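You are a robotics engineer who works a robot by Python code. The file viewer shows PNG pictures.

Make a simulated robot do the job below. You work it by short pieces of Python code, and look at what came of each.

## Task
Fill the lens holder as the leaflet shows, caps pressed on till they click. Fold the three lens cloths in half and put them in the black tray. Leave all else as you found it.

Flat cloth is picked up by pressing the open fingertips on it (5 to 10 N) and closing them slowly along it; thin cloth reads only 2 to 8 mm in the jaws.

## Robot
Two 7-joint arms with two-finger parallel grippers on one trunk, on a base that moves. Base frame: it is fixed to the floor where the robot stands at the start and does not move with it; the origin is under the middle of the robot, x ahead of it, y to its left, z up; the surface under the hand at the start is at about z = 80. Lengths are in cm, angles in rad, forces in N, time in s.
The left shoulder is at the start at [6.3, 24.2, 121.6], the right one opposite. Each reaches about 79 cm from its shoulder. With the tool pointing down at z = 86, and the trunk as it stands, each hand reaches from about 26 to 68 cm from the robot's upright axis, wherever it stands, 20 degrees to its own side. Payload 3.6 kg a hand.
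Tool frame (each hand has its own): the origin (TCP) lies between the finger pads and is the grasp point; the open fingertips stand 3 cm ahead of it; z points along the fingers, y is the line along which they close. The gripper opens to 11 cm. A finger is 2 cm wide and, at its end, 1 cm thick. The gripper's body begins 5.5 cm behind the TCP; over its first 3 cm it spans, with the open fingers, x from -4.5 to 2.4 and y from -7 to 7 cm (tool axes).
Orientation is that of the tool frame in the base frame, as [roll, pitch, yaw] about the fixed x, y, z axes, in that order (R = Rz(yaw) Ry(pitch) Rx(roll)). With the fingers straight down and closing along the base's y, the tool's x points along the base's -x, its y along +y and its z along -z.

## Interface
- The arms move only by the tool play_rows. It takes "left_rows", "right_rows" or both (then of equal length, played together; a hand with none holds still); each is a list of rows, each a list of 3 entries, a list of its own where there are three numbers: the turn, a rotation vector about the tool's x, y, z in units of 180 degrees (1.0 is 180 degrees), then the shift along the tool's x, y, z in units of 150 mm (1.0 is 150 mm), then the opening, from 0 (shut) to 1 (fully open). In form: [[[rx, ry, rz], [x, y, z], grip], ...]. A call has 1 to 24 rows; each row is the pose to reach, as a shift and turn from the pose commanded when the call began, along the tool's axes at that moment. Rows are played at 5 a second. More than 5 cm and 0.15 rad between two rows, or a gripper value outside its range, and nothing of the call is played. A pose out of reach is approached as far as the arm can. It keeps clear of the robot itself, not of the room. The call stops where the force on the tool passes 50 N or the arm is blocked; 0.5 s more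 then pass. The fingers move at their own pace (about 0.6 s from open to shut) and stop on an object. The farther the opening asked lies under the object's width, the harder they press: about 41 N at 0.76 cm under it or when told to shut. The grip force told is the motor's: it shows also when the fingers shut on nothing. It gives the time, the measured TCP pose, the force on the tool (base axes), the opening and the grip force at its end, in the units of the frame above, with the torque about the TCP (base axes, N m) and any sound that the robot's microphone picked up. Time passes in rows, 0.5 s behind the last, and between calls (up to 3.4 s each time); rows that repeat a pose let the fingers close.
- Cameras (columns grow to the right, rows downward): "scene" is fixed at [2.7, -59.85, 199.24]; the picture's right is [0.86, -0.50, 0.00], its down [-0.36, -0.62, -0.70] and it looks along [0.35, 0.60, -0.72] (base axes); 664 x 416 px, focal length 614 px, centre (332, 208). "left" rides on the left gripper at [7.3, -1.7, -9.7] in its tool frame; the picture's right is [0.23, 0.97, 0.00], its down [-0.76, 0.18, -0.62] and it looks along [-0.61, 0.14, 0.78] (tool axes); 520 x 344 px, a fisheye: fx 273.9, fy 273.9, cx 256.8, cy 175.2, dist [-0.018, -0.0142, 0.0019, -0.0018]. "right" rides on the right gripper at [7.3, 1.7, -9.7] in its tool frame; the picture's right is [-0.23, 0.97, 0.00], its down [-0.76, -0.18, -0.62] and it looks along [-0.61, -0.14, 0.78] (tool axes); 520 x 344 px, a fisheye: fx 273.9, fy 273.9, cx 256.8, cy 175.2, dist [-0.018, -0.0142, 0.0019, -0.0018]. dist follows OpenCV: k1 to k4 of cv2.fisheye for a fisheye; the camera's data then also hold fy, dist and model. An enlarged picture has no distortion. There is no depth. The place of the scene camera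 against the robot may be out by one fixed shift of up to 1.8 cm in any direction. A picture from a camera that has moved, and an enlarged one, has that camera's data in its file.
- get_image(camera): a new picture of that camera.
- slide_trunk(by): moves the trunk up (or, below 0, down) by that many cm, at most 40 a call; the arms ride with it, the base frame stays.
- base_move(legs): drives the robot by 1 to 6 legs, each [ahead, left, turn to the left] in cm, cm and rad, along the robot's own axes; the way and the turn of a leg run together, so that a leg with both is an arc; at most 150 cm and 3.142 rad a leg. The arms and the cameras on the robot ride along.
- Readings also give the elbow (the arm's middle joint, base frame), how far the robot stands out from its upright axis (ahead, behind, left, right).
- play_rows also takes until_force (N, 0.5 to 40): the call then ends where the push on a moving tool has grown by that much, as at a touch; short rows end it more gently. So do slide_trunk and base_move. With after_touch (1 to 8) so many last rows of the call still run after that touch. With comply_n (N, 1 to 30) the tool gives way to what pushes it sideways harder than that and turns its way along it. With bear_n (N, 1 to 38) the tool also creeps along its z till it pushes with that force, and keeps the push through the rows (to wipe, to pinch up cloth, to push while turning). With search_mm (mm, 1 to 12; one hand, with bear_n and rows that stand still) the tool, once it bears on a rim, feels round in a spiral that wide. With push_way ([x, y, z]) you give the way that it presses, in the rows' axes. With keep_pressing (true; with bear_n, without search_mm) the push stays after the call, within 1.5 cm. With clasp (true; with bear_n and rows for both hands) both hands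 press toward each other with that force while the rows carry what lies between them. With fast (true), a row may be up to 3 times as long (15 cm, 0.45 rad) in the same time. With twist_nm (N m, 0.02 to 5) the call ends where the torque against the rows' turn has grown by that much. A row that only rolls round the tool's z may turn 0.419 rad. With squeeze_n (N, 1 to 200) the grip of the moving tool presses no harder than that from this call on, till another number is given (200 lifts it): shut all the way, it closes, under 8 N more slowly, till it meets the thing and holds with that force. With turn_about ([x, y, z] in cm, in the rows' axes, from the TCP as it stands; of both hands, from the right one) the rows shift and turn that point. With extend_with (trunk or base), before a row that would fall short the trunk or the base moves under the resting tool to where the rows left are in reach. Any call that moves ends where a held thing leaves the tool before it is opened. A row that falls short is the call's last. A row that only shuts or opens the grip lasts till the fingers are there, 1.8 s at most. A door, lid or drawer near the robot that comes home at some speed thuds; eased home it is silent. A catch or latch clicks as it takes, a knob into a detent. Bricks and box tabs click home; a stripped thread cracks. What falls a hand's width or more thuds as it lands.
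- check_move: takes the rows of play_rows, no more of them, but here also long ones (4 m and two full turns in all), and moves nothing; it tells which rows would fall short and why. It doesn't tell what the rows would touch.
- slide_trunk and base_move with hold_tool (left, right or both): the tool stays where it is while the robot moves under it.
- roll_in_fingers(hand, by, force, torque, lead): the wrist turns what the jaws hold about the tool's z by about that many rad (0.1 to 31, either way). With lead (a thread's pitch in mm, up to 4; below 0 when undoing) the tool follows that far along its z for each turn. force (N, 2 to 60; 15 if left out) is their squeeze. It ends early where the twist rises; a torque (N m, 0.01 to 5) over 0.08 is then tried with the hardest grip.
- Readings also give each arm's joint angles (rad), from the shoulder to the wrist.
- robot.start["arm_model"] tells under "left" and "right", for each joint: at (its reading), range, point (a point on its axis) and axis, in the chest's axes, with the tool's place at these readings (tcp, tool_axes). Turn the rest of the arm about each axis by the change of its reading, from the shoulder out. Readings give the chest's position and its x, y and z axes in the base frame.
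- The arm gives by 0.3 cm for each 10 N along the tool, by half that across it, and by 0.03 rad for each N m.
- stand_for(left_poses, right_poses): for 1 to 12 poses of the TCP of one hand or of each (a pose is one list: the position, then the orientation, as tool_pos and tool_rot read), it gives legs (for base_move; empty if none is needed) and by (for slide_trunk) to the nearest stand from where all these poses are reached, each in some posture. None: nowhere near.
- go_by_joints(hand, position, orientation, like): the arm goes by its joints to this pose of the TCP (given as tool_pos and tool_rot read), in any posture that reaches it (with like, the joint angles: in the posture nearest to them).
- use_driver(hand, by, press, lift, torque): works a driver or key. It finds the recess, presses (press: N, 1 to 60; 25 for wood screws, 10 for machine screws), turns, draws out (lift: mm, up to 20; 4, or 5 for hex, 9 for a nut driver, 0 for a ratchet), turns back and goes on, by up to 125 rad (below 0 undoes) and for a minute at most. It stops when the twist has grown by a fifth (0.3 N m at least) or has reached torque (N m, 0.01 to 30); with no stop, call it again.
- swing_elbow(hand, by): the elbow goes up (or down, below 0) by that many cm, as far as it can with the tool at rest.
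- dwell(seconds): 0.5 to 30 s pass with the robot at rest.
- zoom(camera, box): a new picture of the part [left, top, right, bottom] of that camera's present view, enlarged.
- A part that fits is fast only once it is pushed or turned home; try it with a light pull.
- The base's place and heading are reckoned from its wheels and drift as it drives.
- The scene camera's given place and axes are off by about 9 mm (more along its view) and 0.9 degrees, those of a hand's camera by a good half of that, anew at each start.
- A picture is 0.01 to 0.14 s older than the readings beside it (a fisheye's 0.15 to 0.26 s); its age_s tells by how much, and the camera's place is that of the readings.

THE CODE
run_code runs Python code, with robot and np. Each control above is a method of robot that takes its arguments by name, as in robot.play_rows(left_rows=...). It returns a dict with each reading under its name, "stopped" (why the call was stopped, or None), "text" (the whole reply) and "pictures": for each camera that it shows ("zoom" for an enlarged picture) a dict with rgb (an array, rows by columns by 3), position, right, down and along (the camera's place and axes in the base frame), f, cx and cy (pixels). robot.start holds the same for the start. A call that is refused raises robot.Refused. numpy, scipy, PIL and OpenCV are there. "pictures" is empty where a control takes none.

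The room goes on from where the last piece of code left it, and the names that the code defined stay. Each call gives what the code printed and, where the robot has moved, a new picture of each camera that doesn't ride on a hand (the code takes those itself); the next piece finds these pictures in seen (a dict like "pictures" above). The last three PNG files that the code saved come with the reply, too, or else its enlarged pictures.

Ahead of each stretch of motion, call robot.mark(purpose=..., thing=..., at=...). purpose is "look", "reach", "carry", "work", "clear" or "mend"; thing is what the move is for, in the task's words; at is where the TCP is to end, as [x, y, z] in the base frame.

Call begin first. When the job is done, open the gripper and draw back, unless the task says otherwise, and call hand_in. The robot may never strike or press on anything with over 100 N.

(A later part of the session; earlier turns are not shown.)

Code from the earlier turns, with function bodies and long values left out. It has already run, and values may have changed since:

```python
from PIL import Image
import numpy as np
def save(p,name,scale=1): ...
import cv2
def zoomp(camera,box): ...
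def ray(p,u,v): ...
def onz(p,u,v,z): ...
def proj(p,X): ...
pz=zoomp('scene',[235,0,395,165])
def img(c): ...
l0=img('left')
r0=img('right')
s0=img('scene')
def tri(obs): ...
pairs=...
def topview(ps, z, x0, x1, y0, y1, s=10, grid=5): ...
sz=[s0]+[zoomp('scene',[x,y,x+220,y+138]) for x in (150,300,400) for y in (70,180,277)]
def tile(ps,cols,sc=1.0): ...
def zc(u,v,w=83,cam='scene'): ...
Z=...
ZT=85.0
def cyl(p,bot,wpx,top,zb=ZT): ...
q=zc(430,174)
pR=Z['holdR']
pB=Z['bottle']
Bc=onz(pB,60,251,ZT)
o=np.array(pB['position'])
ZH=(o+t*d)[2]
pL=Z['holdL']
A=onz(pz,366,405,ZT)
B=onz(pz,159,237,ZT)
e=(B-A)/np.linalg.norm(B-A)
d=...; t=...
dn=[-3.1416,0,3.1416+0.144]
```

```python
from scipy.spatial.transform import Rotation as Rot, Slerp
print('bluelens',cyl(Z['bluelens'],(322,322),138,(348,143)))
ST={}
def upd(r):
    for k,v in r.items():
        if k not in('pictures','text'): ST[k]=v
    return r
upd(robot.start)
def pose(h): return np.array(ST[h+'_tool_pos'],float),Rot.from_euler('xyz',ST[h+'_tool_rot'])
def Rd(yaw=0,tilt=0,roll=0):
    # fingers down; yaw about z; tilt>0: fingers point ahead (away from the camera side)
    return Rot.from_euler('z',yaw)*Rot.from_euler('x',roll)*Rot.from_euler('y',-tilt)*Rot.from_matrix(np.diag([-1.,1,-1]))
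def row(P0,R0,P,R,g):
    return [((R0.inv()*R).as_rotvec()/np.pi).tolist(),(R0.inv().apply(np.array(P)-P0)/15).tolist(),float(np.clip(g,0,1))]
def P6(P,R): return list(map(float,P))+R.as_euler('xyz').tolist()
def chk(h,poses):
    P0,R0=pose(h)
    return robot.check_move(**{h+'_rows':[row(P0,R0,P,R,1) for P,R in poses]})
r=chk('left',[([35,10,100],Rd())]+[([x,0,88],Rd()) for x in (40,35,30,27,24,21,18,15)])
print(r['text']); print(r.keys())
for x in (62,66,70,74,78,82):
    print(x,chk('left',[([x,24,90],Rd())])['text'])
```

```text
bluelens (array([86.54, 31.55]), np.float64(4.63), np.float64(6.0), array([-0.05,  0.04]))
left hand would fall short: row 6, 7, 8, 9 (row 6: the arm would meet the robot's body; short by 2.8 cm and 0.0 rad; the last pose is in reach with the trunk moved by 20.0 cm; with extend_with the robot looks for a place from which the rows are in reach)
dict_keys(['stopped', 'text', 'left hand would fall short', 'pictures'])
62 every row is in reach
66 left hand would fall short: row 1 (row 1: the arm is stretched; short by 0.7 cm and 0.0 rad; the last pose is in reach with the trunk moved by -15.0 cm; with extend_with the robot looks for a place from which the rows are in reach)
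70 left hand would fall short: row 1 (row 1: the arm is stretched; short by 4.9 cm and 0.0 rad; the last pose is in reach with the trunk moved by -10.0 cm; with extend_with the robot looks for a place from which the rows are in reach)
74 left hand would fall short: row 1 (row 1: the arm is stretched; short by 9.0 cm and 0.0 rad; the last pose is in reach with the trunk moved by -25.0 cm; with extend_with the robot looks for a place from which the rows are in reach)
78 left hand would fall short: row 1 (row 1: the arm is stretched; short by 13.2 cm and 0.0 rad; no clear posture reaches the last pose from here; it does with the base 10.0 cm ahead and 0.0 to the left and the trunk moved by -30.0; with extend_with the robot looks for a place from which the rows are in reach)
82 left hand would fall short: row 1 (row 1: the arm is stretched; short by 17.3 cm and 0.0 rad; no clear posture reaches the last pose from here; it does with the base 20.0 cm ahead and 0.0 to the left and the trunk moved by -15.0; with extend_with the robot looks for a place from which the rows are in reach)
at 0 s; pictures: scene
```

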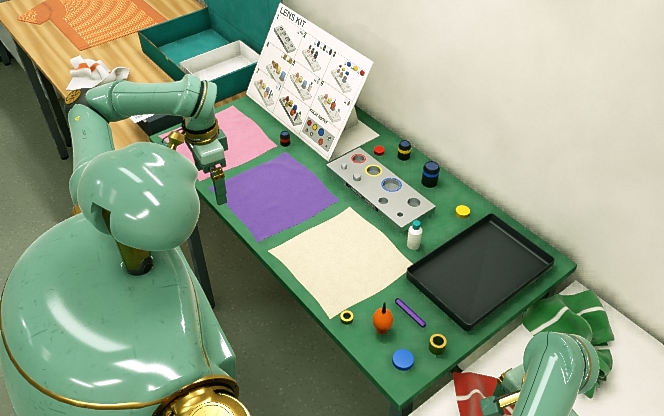

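```python
import re
def chkg(h,poses,g=0):
    P0,R0=pose(h)
    return robot.check_move(**{h+'_rows':[row(P0,R0,P,R,g) for P,R in poses]})['text']
for z in (100,92,86,82,76,70):
    R=Rd(yaw=-1.57,tilt=0.0)
    R=Rot.from_euler('y',0.35)*R
    t=chkg('left',[([40,10,z],R)]+[([x,3,z],R) for x in (30,26,22,18,14,10,6)])
    print(z,t[:170])
```

```text
100 left hand would fall short: row 4, 5, 6, 7, 8 (row 4: the arm would meet the robot's body; short by 2.6 cm and 0.0 rad; no clear posture reaches the last pose from here; 
92 left hand would fall short: row 5, 6, 7, 8 (row 5: the arm would meet the robot's body; short by 3.6 cm and 0.0 rad; no clear posture reaches the last pose from here; it 
86 left hand would fall short: row 6, 7, 8 (row 6: the arm would meet the robot's body; short by 3.5 cm and 0.0 rad; no clear posture reaches the last pose from here; it doe
82 left hand would fall short: row 6, 7, 8 (row 6: the arm would meet the robot's body; short by 1.5 cm and 0.0 rad; no clear posture reaches the last pose from here; it doe
76 left hand would fall short: row 7, 8 (row 7: the arm would meet the robot's body; short by 2.8 cm and 0.0 rad; no clear posture reaches the last pose from here; it does w
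70 left hand would fall short: row 6, 7, 8 (row 6: the arm would meet the robot's body; short by 3.4 cm and 0.0 rad; no clear posture reaches the last pose from here; it doe
at 0 s; pictures: scene
```

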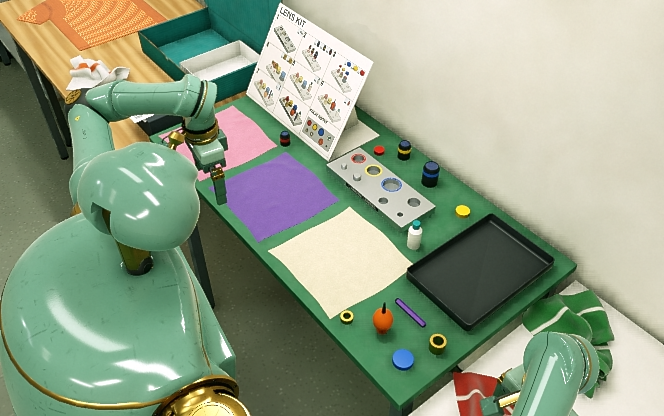

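```python
TH=0.146
def uv(P): P=np.array(P,float); c,s=np.cos(TH),np.sin(TH); return np.r_[c*P[0]+s*P[1],-s*P[0]+c*P[1],P[2:]]
def xy(U): U=np.array(U,float); c,s=np.cos(TH),np.sin(TH); return np.r_[c*U[0]-s*U[1],s*U[0]+c*U[1],U[2:]]
for n,p,px,z in [('legFR foot',l0,(132,35),0),('legBR foot',l0,(149,35),0),('legFL foot',l0,(386,37),0),('legBL',l0,(366,52),0),('white edge',r0,(295,1),80),('white edge',r0,(160,66),80),('white edge',r0,(48,143),80),('handle',r0,(198,21),74),('white left',r0,(395,5),80),('tabFR',s0,(398.5,405),85),('tabFL',s0,(150,137),85),('tabBR',s0,(577,266),85)]:
    print(n,uv(onz(p,*px,z)).round(1))
for ang in (0.3,0.55,0.8):
  for z in (86,82):
    R=Rot.from_euler('z',ang)*Rot.from_euler('y',0.35)*Rd(yaw=-1.57)
    c,s=np.cos(ang),np.sin(ang)
    t=chkg('left',[([40*c,40*s,z],R)]+[([x*c,x*s,z],R) for x in (34,30,26,22,18,14,10)])
    print(ang,z,t[:130])
```

```text
legFR foot [ 42.6 -27.4   0. ]
legBR foot [ 43.3 -18.6   0. ]
legFL foot [33.8 90.1  0. ]
legBL [43.6 81.5  0. ]
white edge [ 39.7 -38.7  80. ]
white edge [ 41.1 -59.8  80. ]
white edge [ 41.9 -91.   80. ]
handle [ 37.6 -53.1  74. ]
white left [ 43.4 -24.6  80. ]
tabFR [ 39.8 -23.3  85. ]
tabFL [39.9 83.6 85. ]
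tabBR [ 97.1 -23.9  85. ]
0.3 86 left hand would fall short: row 7, 8 (row 7: the arm would meet the robot's body; short by 3.7 cm and 0.0 rad; no clear posture re
0.3 82 left hand would fall short: row 7, 8 (row 7: the arm would meet the robot's body; short by 1.8 cm and 0.0 rad; no clear posture re
0.55 86 left hand would fall short: row 7, 8 (row 7: the arm would meet the robot's body; short by 3.7 cm and 0.0 rad; no clear posture re
0.55 82 left hand would fall short: row 7, 8 (row 7: the arm would meet the robot's body; short by 1.9 cm and 0.0 rad; no clear posture re
0.8 86 left hand would fall short: row 5, 6, 7, 8 (row 5: joint 4 at its end (1 is at the shoulder); short by 4.1 cm and 0.0 rad; no clea
0.8 82 left hand would fall short: row 7, 8 (row 7: the arm would meet the robot's body; short by 1.7 cm and 0.0 rad; no clear posture re
at 0 s; pictures: scene
```

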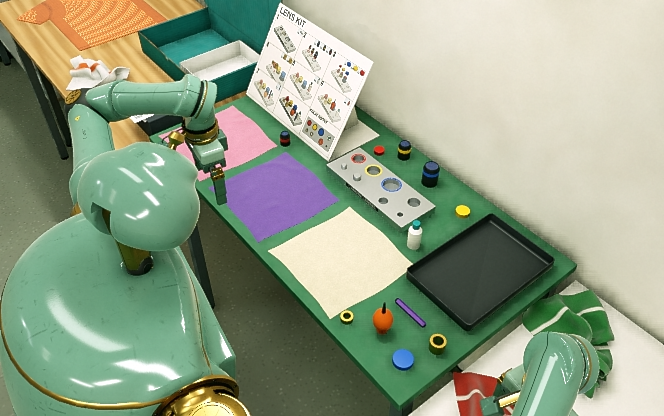

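```python
from scipy.optimize import least_squares
AM=robot.start['arm_model']
def fk(h,q):
    m=AM[h];R=np.eye(3);t=np.zeros(3);pts=[]
    for i in range(7):
        p=np.array(m['point'][i]);a=np.array(m['axis'][i]);a=a/np.linalg.norm(a)
        pts.append(R@p+t)
        Ri=Rot.from_rotvec(a*(q[i]-m['at'][i])).as_matrix()
        t=R@(p-Ri@p)+t;R=R@Ri
    return R@np.array(m['tcp'])+t,R@np.array(m['tool_axes']).T,pts
CH0=np.array(robot.start['chest position'])-np.array([0.04,0.29,0]);CA0=np.array(robot.start['chest axes']).T
def ik(h,P,R,stand,q0,dz=0):
    Rb=Rot.from_euler('z',stand[2]).as_matrix();C=Rb@(np.array([4.39,0,121.83+dz]))+np.array([stand[0],stand[1],0]);A=Rb@CA0
    Pc=A.T@(np.array(P)-C);Rc=A.T@R.as_matrix()
    lo,hi=np.array(AM[h]['range']).T
    def f(q):
        p,r,_=fk(h,q)
        return np.r_[p-Pc,20*Rot.from_matrix(r@Rc.T).as_rotvec(),0.03*(q-q0)]
    s=least_squares(f,np.clip(q0,lo+.02,hi-.02),bounds=(lo+.01,hi-.01))
    pts=[A@p+C for p in fk(h,s.x)[2]]
    return s.x,np.linalg.norm(s.fun[:6]),pts
OBJ={'redlens':(60.19,65.89),'yellens':(86.68,43.87),'bluelens':(86.54,31.55),'redcap':(81.57,48.9),'yelcap':(86.95,17.85),'bluecap':(49.08,-9.73),'smalltube':(44.32,5.09),'bigtube':(57.2,-10.73),'bottle':(69.76,15.46),'blower':(49.55,-1.04),'pen':(57.2,-0.75),
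 'Hred':(73.72,47.49),'Hyel':(74.67,41.32),'Hblue':(75.74,34.2),'Hbottle':(77.0,25.84),'Hblower':(70.49,30.27),'Hpen':(71.44,24.06),'peg1':(68.31,46.28),'peg2':(69.13,40.88)}
def Rt(yawdeg,tiltdeg=0): return Rd(TH+np.radians(yawdeg),np.radians(tiltdeg))
def testplan(stand,plan,h='left'):
    q=np.array(ST[h+'_joint angles'])
    for n,z,yw,tl in plan:
        q,e,pts=ik(h,list(OBJ[n])+[z],Rt(yw,tl),stand,q)
        print(n,yw,tl,'err %.2f'%e,q.round(2),'elbow',uv(pts[3]).round(0))
stand=list(xy([19,8]))+[TH-np.radians(30)]
print(stand)
plan=[('redlens',89,10,0),('Hred',92,50,0),('yellens',89.5,10,12),('Hyel',92,10,12),('bluelens',91,0,12),('Hblue',92,0,12),('redcap',88.2,50,0),('Hred',92,50,0),('yelcap',88.2,0,0),('Hyel',93,0,0),('bluecap',88.2,-30,0),('Hblue',94,0,0),('smalltube',88.2,-45,0),('peg1',91,50,0),('bigtube',88.5,-45,0),('peg2',91,45,0),('bottle',92,0,0),('Hbottle',93,0,0),('blower',92,-45,0),('Hblower',93,0,0),('pen',88,-90,35),('Hpen',92,-10,55)]
testplan(stand,plan)
```

```text
[np.float64(17.634002549921057), np.float64(10.67904275061101), np.float64(-0.3775987755982988)]
redlens 10 0 err 0.00 [ 0.97  1.9  -1.63  1.56  2.13 -0.99  0.5 ] elbow [ 47.  55. 126.]
Hred 50 0 err 0.00 [ 1.26  1.5  -1.45  1.61  1.96 -1.5   1.95] elbow [ 56.  50. 120.]
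yellens 10 12 err 0.00 [ 1.29  1.13 -1.42  1.15  1.74 -1.36  1.14] elbow [ 63.  42. 116.]
Hyel 10 12 err 0.00 [ 1.26  1.46 -1.45  1.84  1.64 -1.41  1.56] elbow [ 57.  49. 119.]
bluelens 0 12 err 0.00 [ 1.35  0.98 -1.42  1.28  1.69 -1.48  1.29] elbow [ 65.  37. 115.]
Hblue 0 12 err 0.00 [ 1.3   1.3  -1.46  1.84  1.63 -1.48  1.56] elbow [ 60.  46. 118.]
redcap 50 0 err 0.00 [ 1.24  1.22 -1.43  1.09  2.   -1.49  1.69] elbow [ 61.  44. 116.]
Hred 50 0 err 0.00 [ 1.24  1.5  -1.43  1.61  1.96 -1.5   1.95] elbow [ 56.  50. 120.]
yelcap 0 0 err 0.00 [ 1.39  0.5  -1.44  0.76  1.89 -1.64  1.27] elbow [ 67.  23. 113.]
Hyel 0 0 err 0.00 [ 1.33  1.4  -1.46  1.67  1.96 -1.59  1.27] elbow [ 58.  48. 119.]
bluecap -30 0 err 0.00 [ 1.38 -0.   -1.71  1.59  1.79 -1.74  2.17] elbow [ 61.   8. 112.]
Hblue 0 0 err 0.00 [ 1.44  1.25 -1.53  1.69  1.97 -1.66  1.47] elbow [ 62.  44. 119.]
smalltube -45 0 err 0.00 [ 1.31  0.36 -1.78  2.23  1.67 -1.85  2.24] elbow [ 65.  19. 110.]
peg1 50 0 err 0.00 [ 1.42  1.62 -1.69  1.85  1.87 -1.41  2.05] elbow [ 53.  52. 121.]
bigtube -45 0 err 0.00 [ 1.43  0.02 -1.7   1.36  1.85 -1.67  1.62] elbow [ 61.   9. 113.]
peg2 45 0 err 0.00 [ 1.44  1.51 -1.69  1.9   1.85 -1.45  2.14] elbow [ 56.  50. 120.]
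bottle 0 0 err 0.00 [ 1.52  0.84 -1.69  1.81  1.89 -1.63  2.  ] elbow [ 67.  33. 117.]
Hbottle 0 0 err 0.00 [ 1.51  1.03 -1.62  1.61  1.96 -1.63  1.61] elbow [ 65.  38. 118.]
blower -45 0 err 0.00 [ 1.51  0.26 -1.75  1.99  1.85 -1.73  2.03] elbow [ 65.  15. 116.]
Hblower 0 0 err 0.00 [ 1.52  1.26 -1.69  1.92  1.9  -1.59  1.67] elbow [ 61.  45. 119.]
pen -90 35 err 0.00 [ 1.26  0.66 -1.71  2.06  1.02 -0.99  0.83] elbow [ 66.  28. 110.]
Hpen -10 55 err 0.00 [ 0.93  1.15 -1.46  2.27  0.48 -1.68  2.25] elbow [ 60.  44. 111.]
at 0 s; pictures: none, as the robot has not moved
```

```python
def leg_to(x,y,th):
    x0,y0,t0=ST['robot x, y, heading'];d=Rot.from_euler('z',-t0).apply([x-x0,y-y0,0]);w=th-t0
    k=1 if abs(w)<1e-6 else (w/2)/np.sin(w/2)
    a=Rot.from_euler('z',-w/2).apply(d)*k
    return [float(a[0]),float(a[1]),float(w)]
robot.mark(purpose='reach',thing='red lens',at=[60.2,65.9,89])
r=upd(robot.base_move(legs=[leg_to(*stand)]));print(r['text'])
l1=img('left');save(l1,'l.png',2)
```

```text
time: 2.6
left_tool_pos: [55.66, 31.16, 112.19]
left_tool_rot: [-3.141, -0.007, 2.749]
left_ft_force: [-0.1, 0.1, -0.3]
left_moment: [-0.02, -0.01, 0.0]
left_grip_width: 11.0
left_gripper_force: 0.0
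left_joint angles: [0.974, 1.504, -0.398, 2.477, 2.838, -2.412, 1.916]
left_elbow: [48.12, 57.29, 121.51]
right_tool_pos: [49.21, -44.46, 108.2]
right_tool_rot: [-3.138, 0.005, 2.758]
right_ft_force: [0.1, -0.1, 0.1]
right_moment: [0.01, 0.01, 0.0]
right_grip_width: 11.0
right_gripper_force: 0.2
right_joint angles: [1.564, 1.052, -1.213, 1.592, 2.337, -2.286, 1.347]
right_elbow: [21.0, -45.21, 120.4]
trunk travel left (down, up): [-33.2, 43.1]
robot x, y, heading: [17.66, 10.36, -0.388]
stands out: [55.0, 31.0, 62.0, 57.0]
chest position: [21.57, 8.48, 121.84]
chest axes: [[0.919, -0.375, -0.1213], [0.3778, 0.9259, -0.0002], [0.1124, -0.0456, 0.9926]]
at 3 s; pictures: scene, l.png
```

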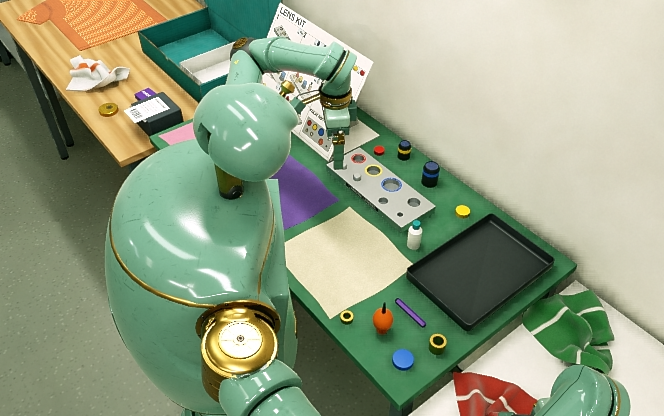

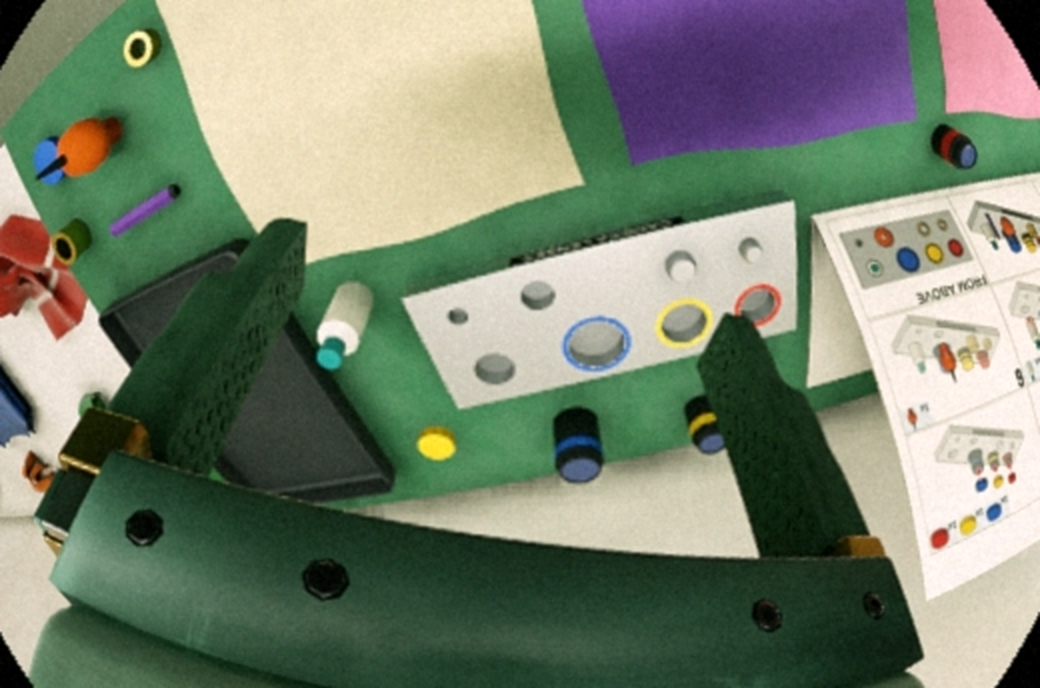

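```python
def zat(cam,X,wcm=None,w=None,ref=None):
    ref=ref or img(cam)
    u,v=proj(ref,X)[0];H,W=ref['rgb'].shape[:2]
    if w is None: w=wcm*ref['f']/np.linalg.norm(np.array(X)-ref['position'])
    h=w*H/W
    u=np.clip(u,w/2,W-w/2);v=np.clip(v,h/2,H-h/2)
    p=zoomp(cam,[float(u-w/2),float(v-h/2),float(u+w/2),float(v+h/2)]);p['tool']=pose(cam) if cam!='scene' else None
    return p
P,R=pose('left')
a1=zat('left',[75,30,87],w=130,ref=l1);a2=zat('left',[72,43,87],w=110,ref=l1)
f1=zat('left',P+R.apply([0,-5.5,2]),w=90,ref=l1);f2=zat('left',P+R.apply([0,5.5,2]),w=90,ref=l1)
print({k:v for k,v in a1.items() if k!='rgb'})
def mk(p,pts,col=(255,0,255),im=None,sc=1):
    im=cv2.resize(p['rgb'],None,fx=sc,fy=sc,interpolation=cv2.INTER_CUBIC) if im is None else im
    for u,v in proj(p,pts): cv2.circle(im,(int(round(((u+.5)*sc-.5)*16)),int(round(((v+.5)*sc-.5)*16))),16,col,-1,cv2.LINE_AA,4)
    return im
def circ(C,r,n=(0,0,1),N=48):
    n=np.array(n,float);n/=np.linalg.norm(n);a=np.cross(n,[0,1,0.01]);a/=np.linalg.norm(a);b=np.cross(n,a)
    t=np.arange(N)*2*np.pi/N
    return np.array(C,float)+r*(np.cos(t)[:,None]*a+np.sin(t)[:,None]*b)
HR={'Hred':1.59,'Hyel':1.9,'Hblue':2.32,'Hbottle':1.69,'Hblower':1.29,'Hpen':.79}
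hp=np.vstack([circ(list(OBJ[k])+[ZH],HR[k],N=24) for k in HR])
fp=np.array([P+R.apply([x,y,z]) for x in(-1,1) for y in(-6.5,-5.5,5.5,6.5) for z in(3,2,1,0)])
Image.fromarray(tile([mk(a1,hp,sc=1.4),mk(a2,hp,sc=1.4),mk(f1,fp,sc=1.4),mk(f2,fp,sc=1.4)],2)).save('a.png')
```

```text
{'position': array([ 48.3 ,  32.44, 122.06]), 'right': array([ 0.1606,  0.987 , -0.    ]), 'down': array([ 0.7764, -0.1263,  0.6174]), 'along': array([ 0.6093, -0.0992, -0.7867]), 'f': 1059.5, 'cx': 211.0, 'cy': 275.6, 'age_s': 0.245, 'tool': (array([ 55.66,  31.16, 112.19]), Rotation.from_matrix(array([[-9.23897620e-01,  3.82581203e-01, -6.69412826e-03],
                            [ 3.82575730e-01,  9.23921680e-01,  2.13050876e-03],
                            [ 6.99994283e-03, -5.92639035e-04, -9.99975324e-01]])))}
at 3 s; pictures: a.png
```

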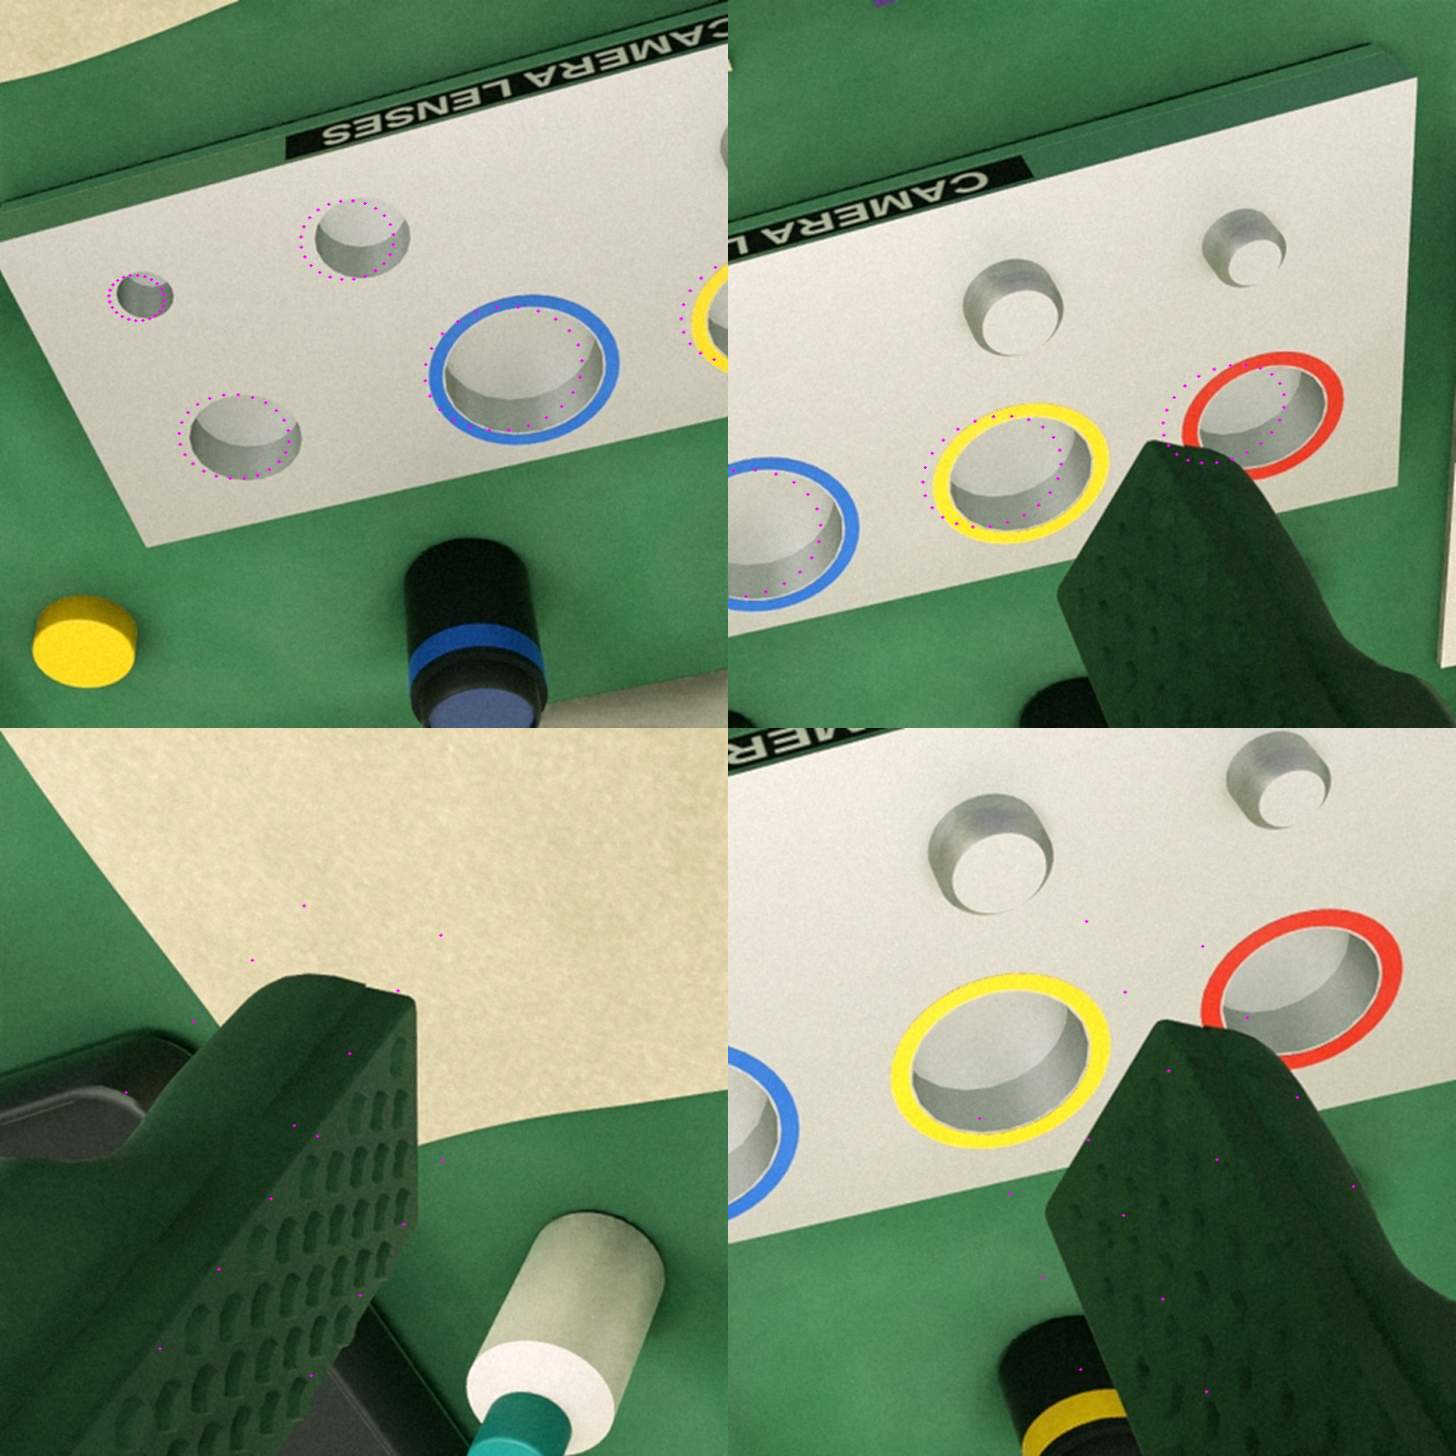

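```python
from scipy.interpolate import PchipInterpolator
GR={'left':1.0,'right':1.0}
def dense(h,wps,N=400,rnd=2.0):
    # wps: list of (P,R,width_cm or None); polyline with rounded corners
    P0,R0=pose(h);Ps=[P0];Rs=[R0];Gs=[GR[h]]
    for w in wps:
        Ps.append(np.array(w[0],float));Rs.append(Rs[-1] if w[1] is None else w[1]);Gs.append(Gs[-1] if len(w)<3 or w[2] is None else w[2]/11)
    L=[max(np.linalg.norm(Ps[i+1]-Ps[i]),(Rs[i].inv()*Rs[i+1]).magnitude()*30,1e-3) for i in range(len(wps))]
    s=np.r_[0,np.cumsum(L)];t=np.linspace(0,s[-1],N)
    PP=np.stack([np.interp(t,s,np.array(Ps)[:,k]) for k in range(3)],1)
    if rnd and len(wps)>1:
        k=int(min(rnd/(s[-1]/N),N//3))
        if k>1:
            ext=np.vstack([2*PP[0]-PP[k:0:-1],PP,2*PP[-1]-PP[-2:-k-2:-1]]);w=np.hanning(2*k+1);w/=w.sum()
            PP=np.stack([np.convolve(ext[:,j],w,'valid') for j in range(3)],1)
    return t,PP,Slerp(s,Rot.concatenate(Rs)),s,Gs
def prof(L,v,n=None):
    if n is None: n=max(2,int(np.ceil(L/v+1.5)))
    w=np.minimum(np.minimum(np.arange(n)+1,n-np.arange(n))/2.5,1.0)
    return np.cumsum(w)/w.sum()
def plan_rows(h,wps,v=3.6,n=None,rnd=3.0):
    t,PP,sl,s,Gs=dense(h,wps,rnd=rnd);f=prof(s[-1],v,n)*s[-1];f=np.clip(f,0,s[-1])
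    return [(np.array([np.interp(x,t,PP[:,k]) for k in range(3)]),sl(x),np.interp(x,s,Gs)) for x in f]
def brief(r,hs=('left',)):
    for h in hs:
        print(h,'t',r['time'],'pos',r[h+'_tool_pos'],'rot',r[h+'_tool_rot'],'F',r[h+'_ft_force'],'M',r[h+'_moment'],'w',r[h+'_grip_width'],'gf',r[h+'_gripper_force'],'elb',r[h+'_elbow'],'q',r[h+'_joint angles'])
    known=('time','left_','right_','trunk travel','robot x','stands out','chest')
    for l in r['text'].split('\n'):
        if l.strip() and not l.startswith(known): print('  >>',l)
    print('  chest',r.get('chest position'),'stopped',r['stopped'])
def play(plans,hold=0,check=True,quiet=False,**kw):
    hs=list(plans);n=len(plans[hs[0]])
    if hold: plans={h:plans[h]+[plans[h][-1]]*hold for h in hs};n+=hold
    nc=int(np.ceil(n/24));cuts=[int(round(i*n/nc)) for i in range(nc+1)]
    base={h:pose(h) for h in hs}
    for a,b in zip(cuts[:-1],cuts[1:]):
        rows={h+'_rows':[row(*base[h],*x) for x in plans[h][a:b]] for h in hs}
        if check:
            c=robot.check_move(**rows)
            if 'every row' not in c['text']: print('CHECK:',c['text']);raise RuntimeError('not in reach')
        r=upd(robot.play_rows(**rows,**kw))
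        for h in hs: GR[h]=plans[h][b-1][2];base[h]=plans[h][b-1][:2]
        if r['stopped']: break
    if not quiet: brief(r,hs)
    return r
def go(h,wps,v=3.6,hold=0,rnd=3.0,n=None,**kw):
    return play({h:plan_rows(h,wps,v,n,rnd)},hold=hold,**kw)
VIEWS=[]
VIEWS.append({'tool':pose('left'),'pics':[a1,a2,l1]})
robot.mark(purpose='reach',thing='red lens',at=[60.2,66.3,89])
r=go('left',[([58,58,106],Rt(0),8),([60.0,66.4,96.5],Rt(10),6.0)],rnd=8)
l2=img('left');b1=zat('left',[60.2,66,87],w=130,ref=l2);b2=zat('left',[72,44,87],w=110,ref=l2)
P,R=pose('left');b3=zat('left',P+R.apply([0,0,2]),w=200,ref=l2)
Image.fromarray(tile([mk(l2,hp,sc=1.4),mk(b1,circ(list(OBJ['redlens'])+[85],1.5),sc=1.4),mk(b2,hp,sc=1.4),mk(b3,hp,sc=1.4)],2)).save('a.png')
```

```text
left t 5.9 pos [59.95, 66.44, 96.56] rot [3.14, 0.002, -2.82] F [-0.4, 0.1, -0.3] M [-0.02, -0.05, 0.0] w 5.89 gf 0.0 elb [32.9, 61.29, 124.7] q [1.405, 2.049, -1.648, 1.609, 2.115, -1.466, 0.665]
  >> left joints allow a turn about the tool's z of: [3.84, -2.967]
  chest [21.54, 8.48, 121.81] stopped None
at 6 s; pictures: scene, a.png
```

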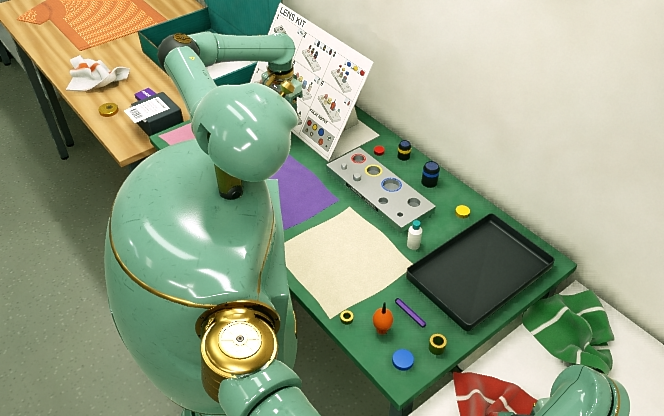

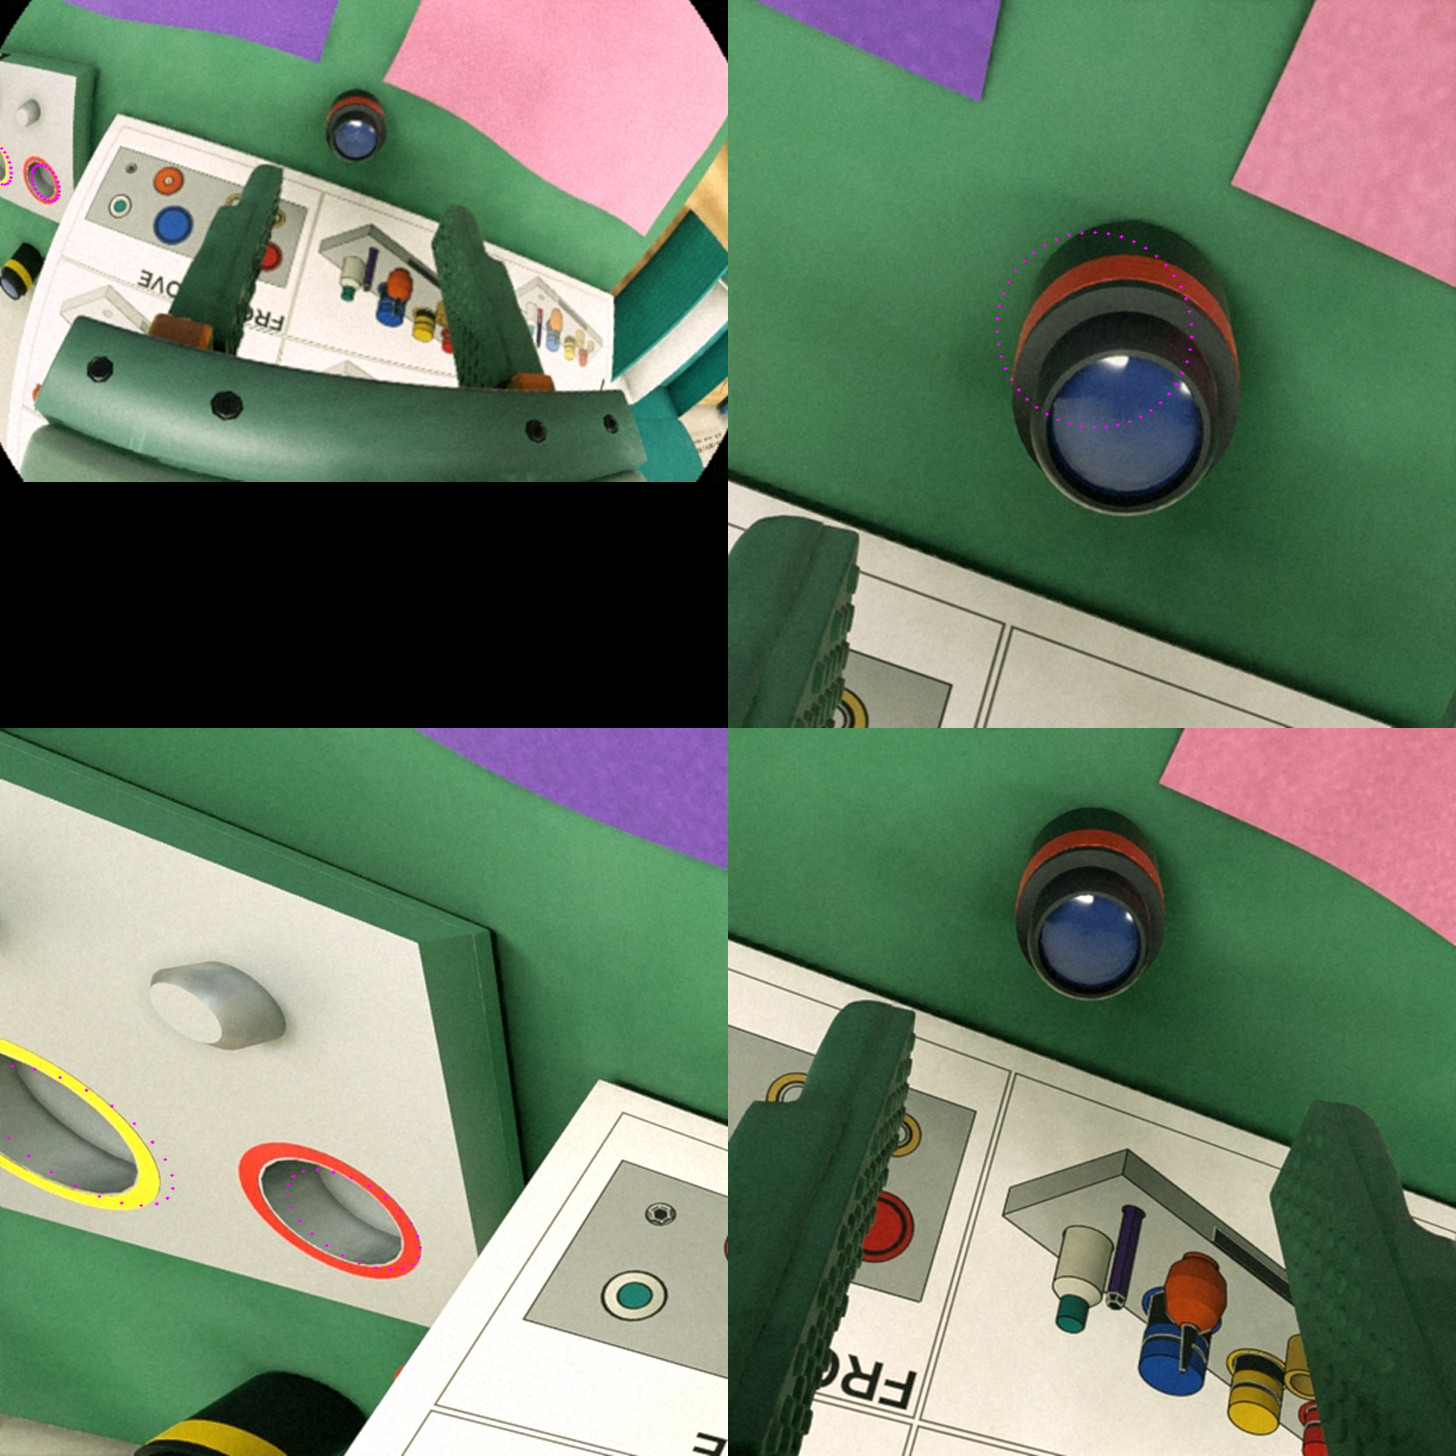

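```python
from scipy.ndimage import map_coordinates, gaussian_filter
def rays(p,UV):
    UV=np.atleast_2d(np.array(UV,float))
    if 'dist' in p: return np.array([ray(p,*x) for x in UV])
    d=((UV[:,0]-p['cx'])/p['f'])[:,None]*p['right']+((UV[:,1]-p['cy'])/p['f'])[:,None]*p['down']+p['along']
    return d/np.linalg.norm(d,axis=1)[:,None]
def onzs(p,UV,z):
    d=rays(p,UV);o=p['position'];return o+d*((z-o[2])/d[:,2])[:,None]
def edges(p,C,r,w=0.15,n=(0,0,1),N=90,arc=None,sig=1.0,thr=4):
    im=gaussian_filter(p['rgb'].astype(float),(sig,sig,0));H,W=im.shape[:2]
    D=circ([0,0,0],1,n,N);out=[];ss=np.linspace(-w,w,41)
    for d in D:
        if arc is not None and not arc(d): continue
        q=proj(p,np.array(C)+(r+ss)[:,None]*d)
        if q.min()<2 or q[:,0].max()>W-3 or q[:,1].max()>H-3: continue
        v=np.stack([map_coordinates(im[...,k],[q[:,1],q[:,0]],order=1) for k in range(3)],1)
        g=np.linalg.norm(np.gradient(v,axis=0),axis=1)/np.linalg.norm(q[1]-q[0]);g=np.convolve(g,[.25,.5,.25],'same')
        i=np.argmax(g)
        if 1<i<39 and g[i]>thr*0.25: out.append(q[i])
    return np.array(out)
def fitcirc(p,C,r,ws=(0.3,0.15,0.08),fixr=False,arc=None,thr=4):
    C=np.array(C,float)
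    for w in ws:
        E=edges(p,C,r,w,arc=arc,thr=thr);Q=onzs(p,E,C[2])[:,:2]
        s=least_squares(lambda x:np.linalg.norm(Q-x[:2],axis=1)-(r if fixr else x[2]),[C[0],C[1],r],loss='cauchy',f_scale=0.02)
        C[:2]=s.x[:2];r=r if fixr else s.x[2]
    return C,r,np.median(abs(s.fun)),len(E)
def T14(u,v): return ((u+.5)/1.4-.5,(v+.5)/1.4-.5)
OBS=[] # (name, view, pic, uv, sigma_px)
def addc(name,view,p,uv0,r,z):
    C,rr,e,n=fitcirc(p,onz(p,*uv0,z),r)
    print(name,view,C.round(2),round(rr,3),round(e,3),n);OBS.append((name,view,p,proj(p,C)[0],0.6))
RO={'Hred':2.03,'Hyel':2.35,'Hblue':2.78}
addc('Hred','s',pL,(305,117),2.03,ZH);addc('Hyel','s',pL,(425,211.5),2.35,ZH);addc('Hblue','s',pL,(569,325.5),2.78,ZH)
addc('Hbottle','s',pR,(443.5,186.5),1.69,ZH);addc('Hblower','s',pR,(198.5,174.5),1.29,ZH);addc('Hpen','s',pR,(332.5,284),.79,ZH)
addc('Hblue',0,a1,T14(524,369),2.78,ZH);addc('Hbottle',0,a1,T14(245,436),1.69,ZH);addc('Hblower',0,a1,T14(362,238),1.29,ZH);addc('Hpen',0,a1,T14(145,294),.79,ZH)
addc('Hyel',0,a2,T14(293,472),2.35,ZH);addc('Hred',0,a2,T14(535,414),2.05,ZH)
addc('Hred',1,b2,T14(332,485),2.03,ZH)
VIEWS.append({'tool':pose('left'),'pics':[b1,b2,b3,l2]})
for n,vw,p,q in [('cFL',0,a2,T14(689,77)),('cBL',0,a2,T14(669,486)),('cBR',0,a1,T14(147,547)),('cFL',1,b2,T14(418,215)),('cFL','s',pL,(47,166)),('cBL','s',pL,(316,27)),('cBR','s',pR,(618,218)),
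  ('tpur',1,b1,T14(253,100)),('tpink',1,b1,T14(503,184)),('tpur','s',Z['redlens'],(339,310)),('tpink','s',Z['redlens'],(272,265)),('redtop',1,b1,T14(394,431)),('redtop','s',Z['redlens'],(330.5,162))]:
    OBS.append((n,vw,p,np.array(q),1.2))
for n,q in [('tpur',(916,120)),('tpink',(947,110)),('redtop',(964,155))]: OBS.append((n,0,l1,np.array(q)/2-.25,0.8))
FOBS=[(0,f1,T14(413,269),1,-5.5),(0,f1,T14(418,484),-1,-5.5),(0,f2,T14(437,292),1,5.5),(0,f2,T14(318,482),-1,5.5),(1,b3,T14(186,282),1,-2.945),(1,b3,T14(592,372),1,2.945),(1,b3,T14(543,468),-1,2.945)]
def corr(p,he,tool,dv=None):
    # corrected copy of a hand picture: he = camera error in tool axes
    P,R=tool;q=dict(p);dR=R*Rot.from_rotvec(he[3:])*R.inv()
    q['position']=p['position']+R.apply(he[:3])
    for k in('right','down','along'): q[k]=dR.apply(p[k])
    if dv is not None:
        d2=Rot.from_rotvec(dv[3:]);q['position']=P+dv[:3]+d2.apply(q['position']-P)
        for k in('right','down','along'): q[k]=d2.apply(q[k])
    return q
def scorr(p,se):
    q=dict(p);q['position']=p['position']+se[:3];dR=Rot.from_rotvec(se[3:])
    for k in('right','down','along'): q[k]=dR.apply(p[k])
    return q
def BA():
    global HE,SE,PTS,DV,FW,FZ,ZTOP,ZTAB
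    names=sorted({o[0] for o in OBS});nv=len(VIEWS)
    x0=[0]*12+[0.8,2.5,ZH,85]+[0]*(6*nv)
    for n in names:
        o=[o for o in OBS if o[0]==n];x0+=list(onz(o[0][2],*o[0][3],ZH if n[0] in'Hc' else 85 if n[0]=='t' else 89))
    def f(x):
        he,se=x[:6],x[6:12];dv=x[16:16+6*nv].reshape(-1,6);X=dict(zip(names,x[16+6*nv:].reshape(-1,3)));r=[]
        for n,vw,p,q,sg in OBS:
            c=scorr(p,se) if vw=='s' else corr(p,he,VIEWS[vw]['tool'],dv[vw])
            r+=list((proj(c,X[n])[0]-q)/sg)
        for vw,p,q,sx,y in FOBS:
            P,R=VIEWS[vw]['tool'];r+=list((proj(corr(p,he,(P,R)),P+R.apply([sx*x[12],y,x[13]]))[0]-q)/4)
        for n in names:
            if n[0] in 'Hc': r.append((X[n][2]-x[14])/0.01)
            if n[0]=='t': r.append((X[n][2]-x[15]-0.1)/0.05)
        r+=list(he[:3]/.35)+list(he[3:]/.007)+list(se[:3]/1.2)+list(se[3:]/.012)+list((dv[:,:3]/.2).ravel())+list((dv[:,3:]/.005).ravel())+[(x[14]-x[15]-2.16)/0.15]
        return np.array(r)
    s=least_squares(f,x0,loss='soft_l1',x_scale='jac');x=s.x
    HE,SE=x[:6],x[6:12];FW,FZ,ZTOP,ZTAB=x[12:16];DV=x[16:16+6*nv].reshape(-1,6);PTS=dict(zip(names,x[16+6*nv:].reshape(-1,3)))
    print('HE',HE.round(4),'\nSE',SE.round(4),'\nFW,FZ,ZTOP,ZTAB',x[12:16].round(2),'\nDV',DV.round(3));print({k:v.round(2).tolist() for k,v in PTS.items()})
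    print('res',np.abs(s.fun[:2*len(OBS)]).reshape(-1,2).max(1).round(1),s.fun[2*len(OBS):2*len(OBS)+2*len(FOBS)].round(1))
BA()
```

```text
Hred s [73.72 47.54 87.16] 2.04 0.007 90
Hyel s [74.66 41.35 87.16] 2.341 0.008 90
Hblue s [75.73 34.25 87.16] 2.741 0.007 90
Hbottle s [76.99 25.86 87.16] 1.677 0.008 90
Hblower s [70.48 30.29 87.16] 1.282 0.005 90
Hpen s [71.42 24.07 87.16] 0.786 0.005 90
Hblue 0 [75.91 34.8  87.16] 2.811 0.007 90
Hbottle 0 [77.09 26.19 87.16] 1.716 0.01 90
Hblower 0 [70.48 30.7  87.16] 1.314 0.005 90
Hpen 0 [71.37 24.32 87.16] 0.805 0.006 90
Hyel 0 [74.89 42.12 87.16] 2.405 0.007 90
Hred 0 [74.   48.54 87.16] 2.108 0.011 86
Hred 1 [73.78 46.96 87.16] 2.127 0.01 90
HE [-0.1061 -0.1488 -0.0436  0.0077 -0.004  -0.0078] 
SE [-0.2636 -0.1608 -0.5533  0.0056 -0.0059  0.0047] 
FW,FZ,ZTOP,ZTAB [ 0.93  1.65 88.33 85.95] 
DV [[ 0.032  0.01   0.022 -0.    -0.001 -0.003]
 [-0.024 -0.006 -0.008  0.     0.     0.001]]
{'Hblower': [69.95, 30.41, 88.33], 'Hblue': [75.18, 34.41, 88.33], 'Hbottle': [76.44, 26.06, 88.33], 'Hpen': [70.89, 24.22, 88.33], 'Hred': [73.16, 47.66, 88.33], 'Hyel': [74.1, 41.48, 88.33], 'cBL': [76.02, 51.57, 88.33], 'cBR': [80.45, 22.14, 88.33], 'cFL': [64.21, 49.82, 88.33], 'redtop': [59.75, 65.89, 89.87], 'tpink': [57.32, 66.09, 86.05], 'tpur': [58.24, 62.67, 86.04]}
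res [0.4 0.1 0.  0.2 0.1 0.3 0.  0.3 0.1 0.2 0.1 0.3 0.1 0.6 0.5 0.4 0.2 0.2
 0.6 0.4 0.2 0.3 0.3 0.5 0.1 0.5 0.7 1.6 2.9] [ 0.1 -0.  -0.4  1.1 -0.2 -0.1  0.6 -0.3  0.7  0.3 -1.  -0.4 -0.1 -0.5]
at 6 s; pictures: none, as the robot has not moved
```

```python
robot.mark(purpose='reach',thing='red lens',at=[59.75,65.9,89.4])
r=go('left',[([59.75,65.9,93],Rt(10),5),([59.75,65.9,89.4],Rt(10),4.6)],v=2)
def hz(X,w=150,h='left'):
    p=zat(h,X,w=w,ref=img(h));return p
def cp(p): return corr(p,HE,p['tool'])
P,R=pose('left');c1=hz([59.75,65.9,88],w=170);l3=img('left');l3['tool']=pose('left')
fpts=lambda P,R,w:np.array([P+R.apply([sx*FW,sy*w/2,FZ]) for sx in(-1,1) for sy in(-1,1)])
lens=np.vstack([circ([59.75,65.89,z],rr) for z,rr in((ZTAB,1.5),(ZTAB+2.6,1.5),(89.87,1.1))])
im=mk(cp(c1),lens,sc=1.8);im=mk(cp(c1),fpts(P,R,r['left_grip_width']),(0,255,255),im,1.8)
Image.fromarray(im).save('a.png');save(l3,'l.png',2)
```

```text
left t 7.6 pos [59.75, 65.83, 89.4] rot [3.138, -0.002, -2.822] F [0.3, 0.6, 0.1] M [-0.08, 0.05, 0.0] w 4.67 gf 0.1 elb [35.1, 61.32, 122.9] q [1.456, 1.963, -1.894, 1.559, 2.014, -1.216, 0.593]
  >> left joints allow a turn about the tool's z of: [3.665, -2.618]
  chest [21.52, 8.49, 121.85] stopped None
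at 8 s; pictures: scene, a.png, l.png
```

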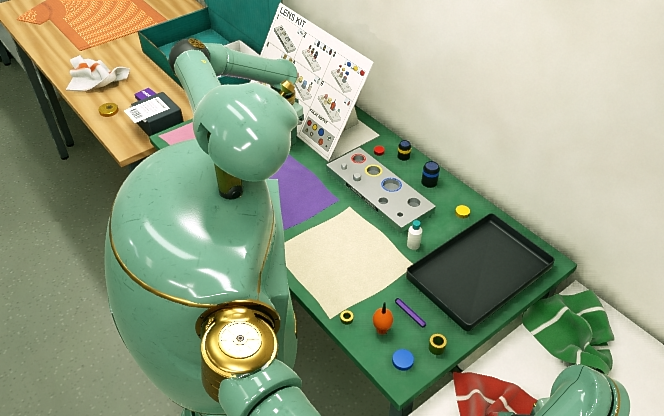

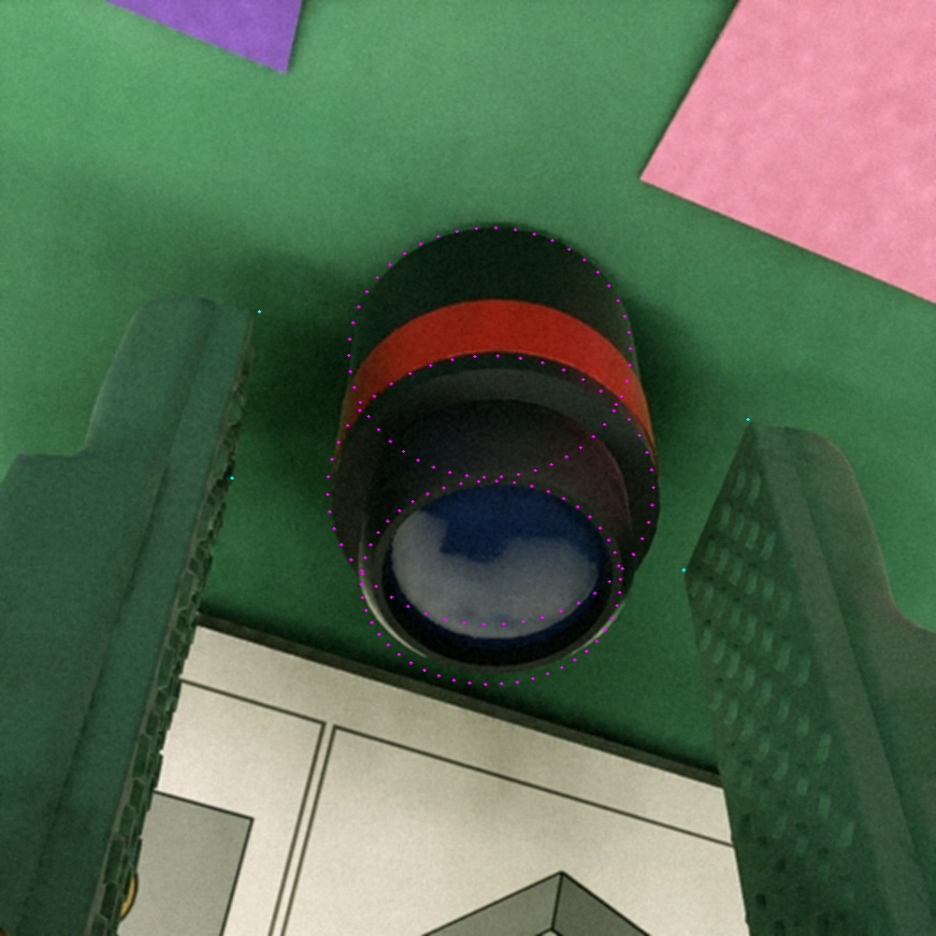

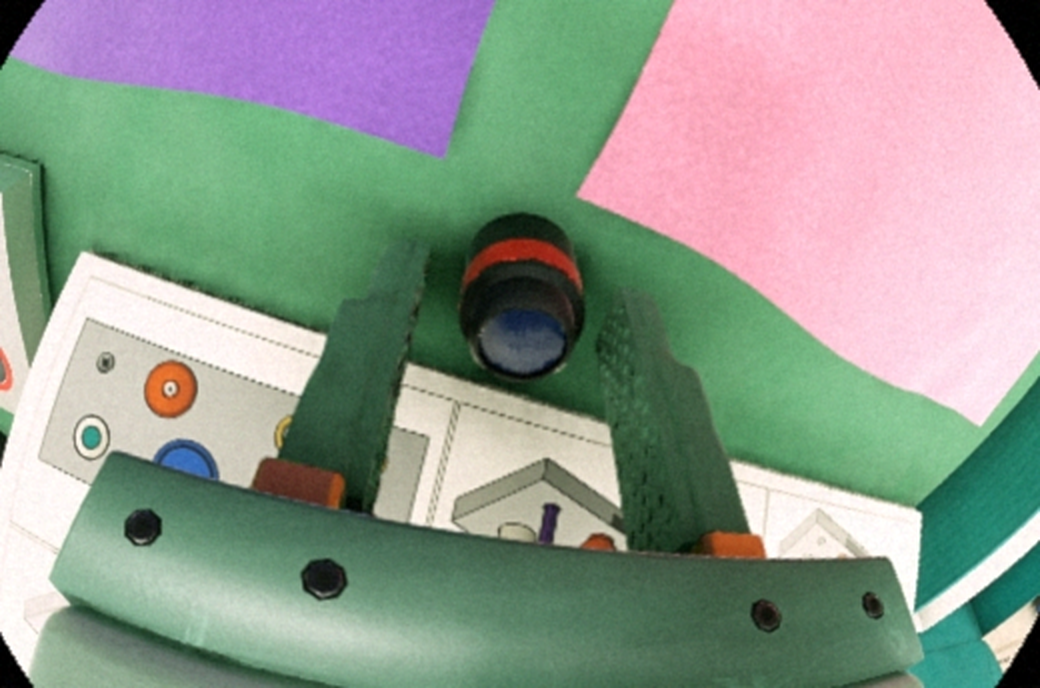

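```python
def grip(h,w,n=1,**kw):
    r=upd(robot.play_rows(**{h+'_rows':[[[0,0,0],[0,0,0],w/11]]*n},**kw));GR[h]=w/11;brief(r,(h,));return r
r=grip('left',0,squeeze_n=18)
c2=hz([59.75,65.9,88],w=170);G0=pose('left')
assert 2.5<r['left_grip_width']<3.3
robot.mark(purpose='carry',thing='red lens',at=[73.2,47.7,91.2])
H=PTS['Hred']
r=go('left',[([59.75,65.7,95],Rt(12)),([65,52,96.5],Rt(40)),([H[0],H[1],96],Rt(50)),([H[0],H[1],92.7],Rt(50))],rnd=4)
c3=hz([H[0],H[1],90],w=170);l4=img('left');l4['tool']=pose('left')
def held(G,X): # point X (world at grasp G) -> world now
    P,R=pose('left');return P+R.apply(G[1].inv().apply(np.array(X)-G[0]))
ring=circ(H,2.02)
im=mk(cp(c3),held(G0,lens),sc=1.4);im=mk(cp(c3),ring,(0,255,255),im,1.4)
s1=zat('scene',[73.7,47.5,89],w=70)
Image.fromarray(tile([mk(cp(c2),lens,sc=1.4),im,mk(scorr(s1,SE),ring,sc=1.1),cv2.resize(l4['rgb'],None,fx=1.4,fy=1.4)],2)).save('a.png')
```

```text
left t 9.5 pos [59.7, 65.88, 89.36] rot [3.141, 0.002, -2.82] F [-0.3, 0.0, -0.3] M [0.0, -0.08, 0.0] w 2.89 gf 15.1 elb [34.99, 61.31, 123.01] q [1.454, 1.967, -1.895, 1.559, 2.018, -1.208, 0.586]
  >> left joints allow a turn about the tool's z of: [3.665, -2.618]
  chest [21.52, 8.49, 121.85] stopped None
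left t 12.3 pos [73.22, 47.64, 92.73] rot [-3.141, -0.007, -2.122] F [-0.4, 0.3, -0.8] M [-0.03, -0.05, 0.0] w 2.89 gf 15.0 elb [47.39, 57.6, 120.4] q [1.203, 1.546, -1.384, 1.627, 1.986, -1.508, 1.929]
  >> left joints allow a turn about the tool's z of: [4.887, -1.047]
  chest [21.53, 8.48, 121.84] stopped None
at 12 s; pictures: scene, a.png
```

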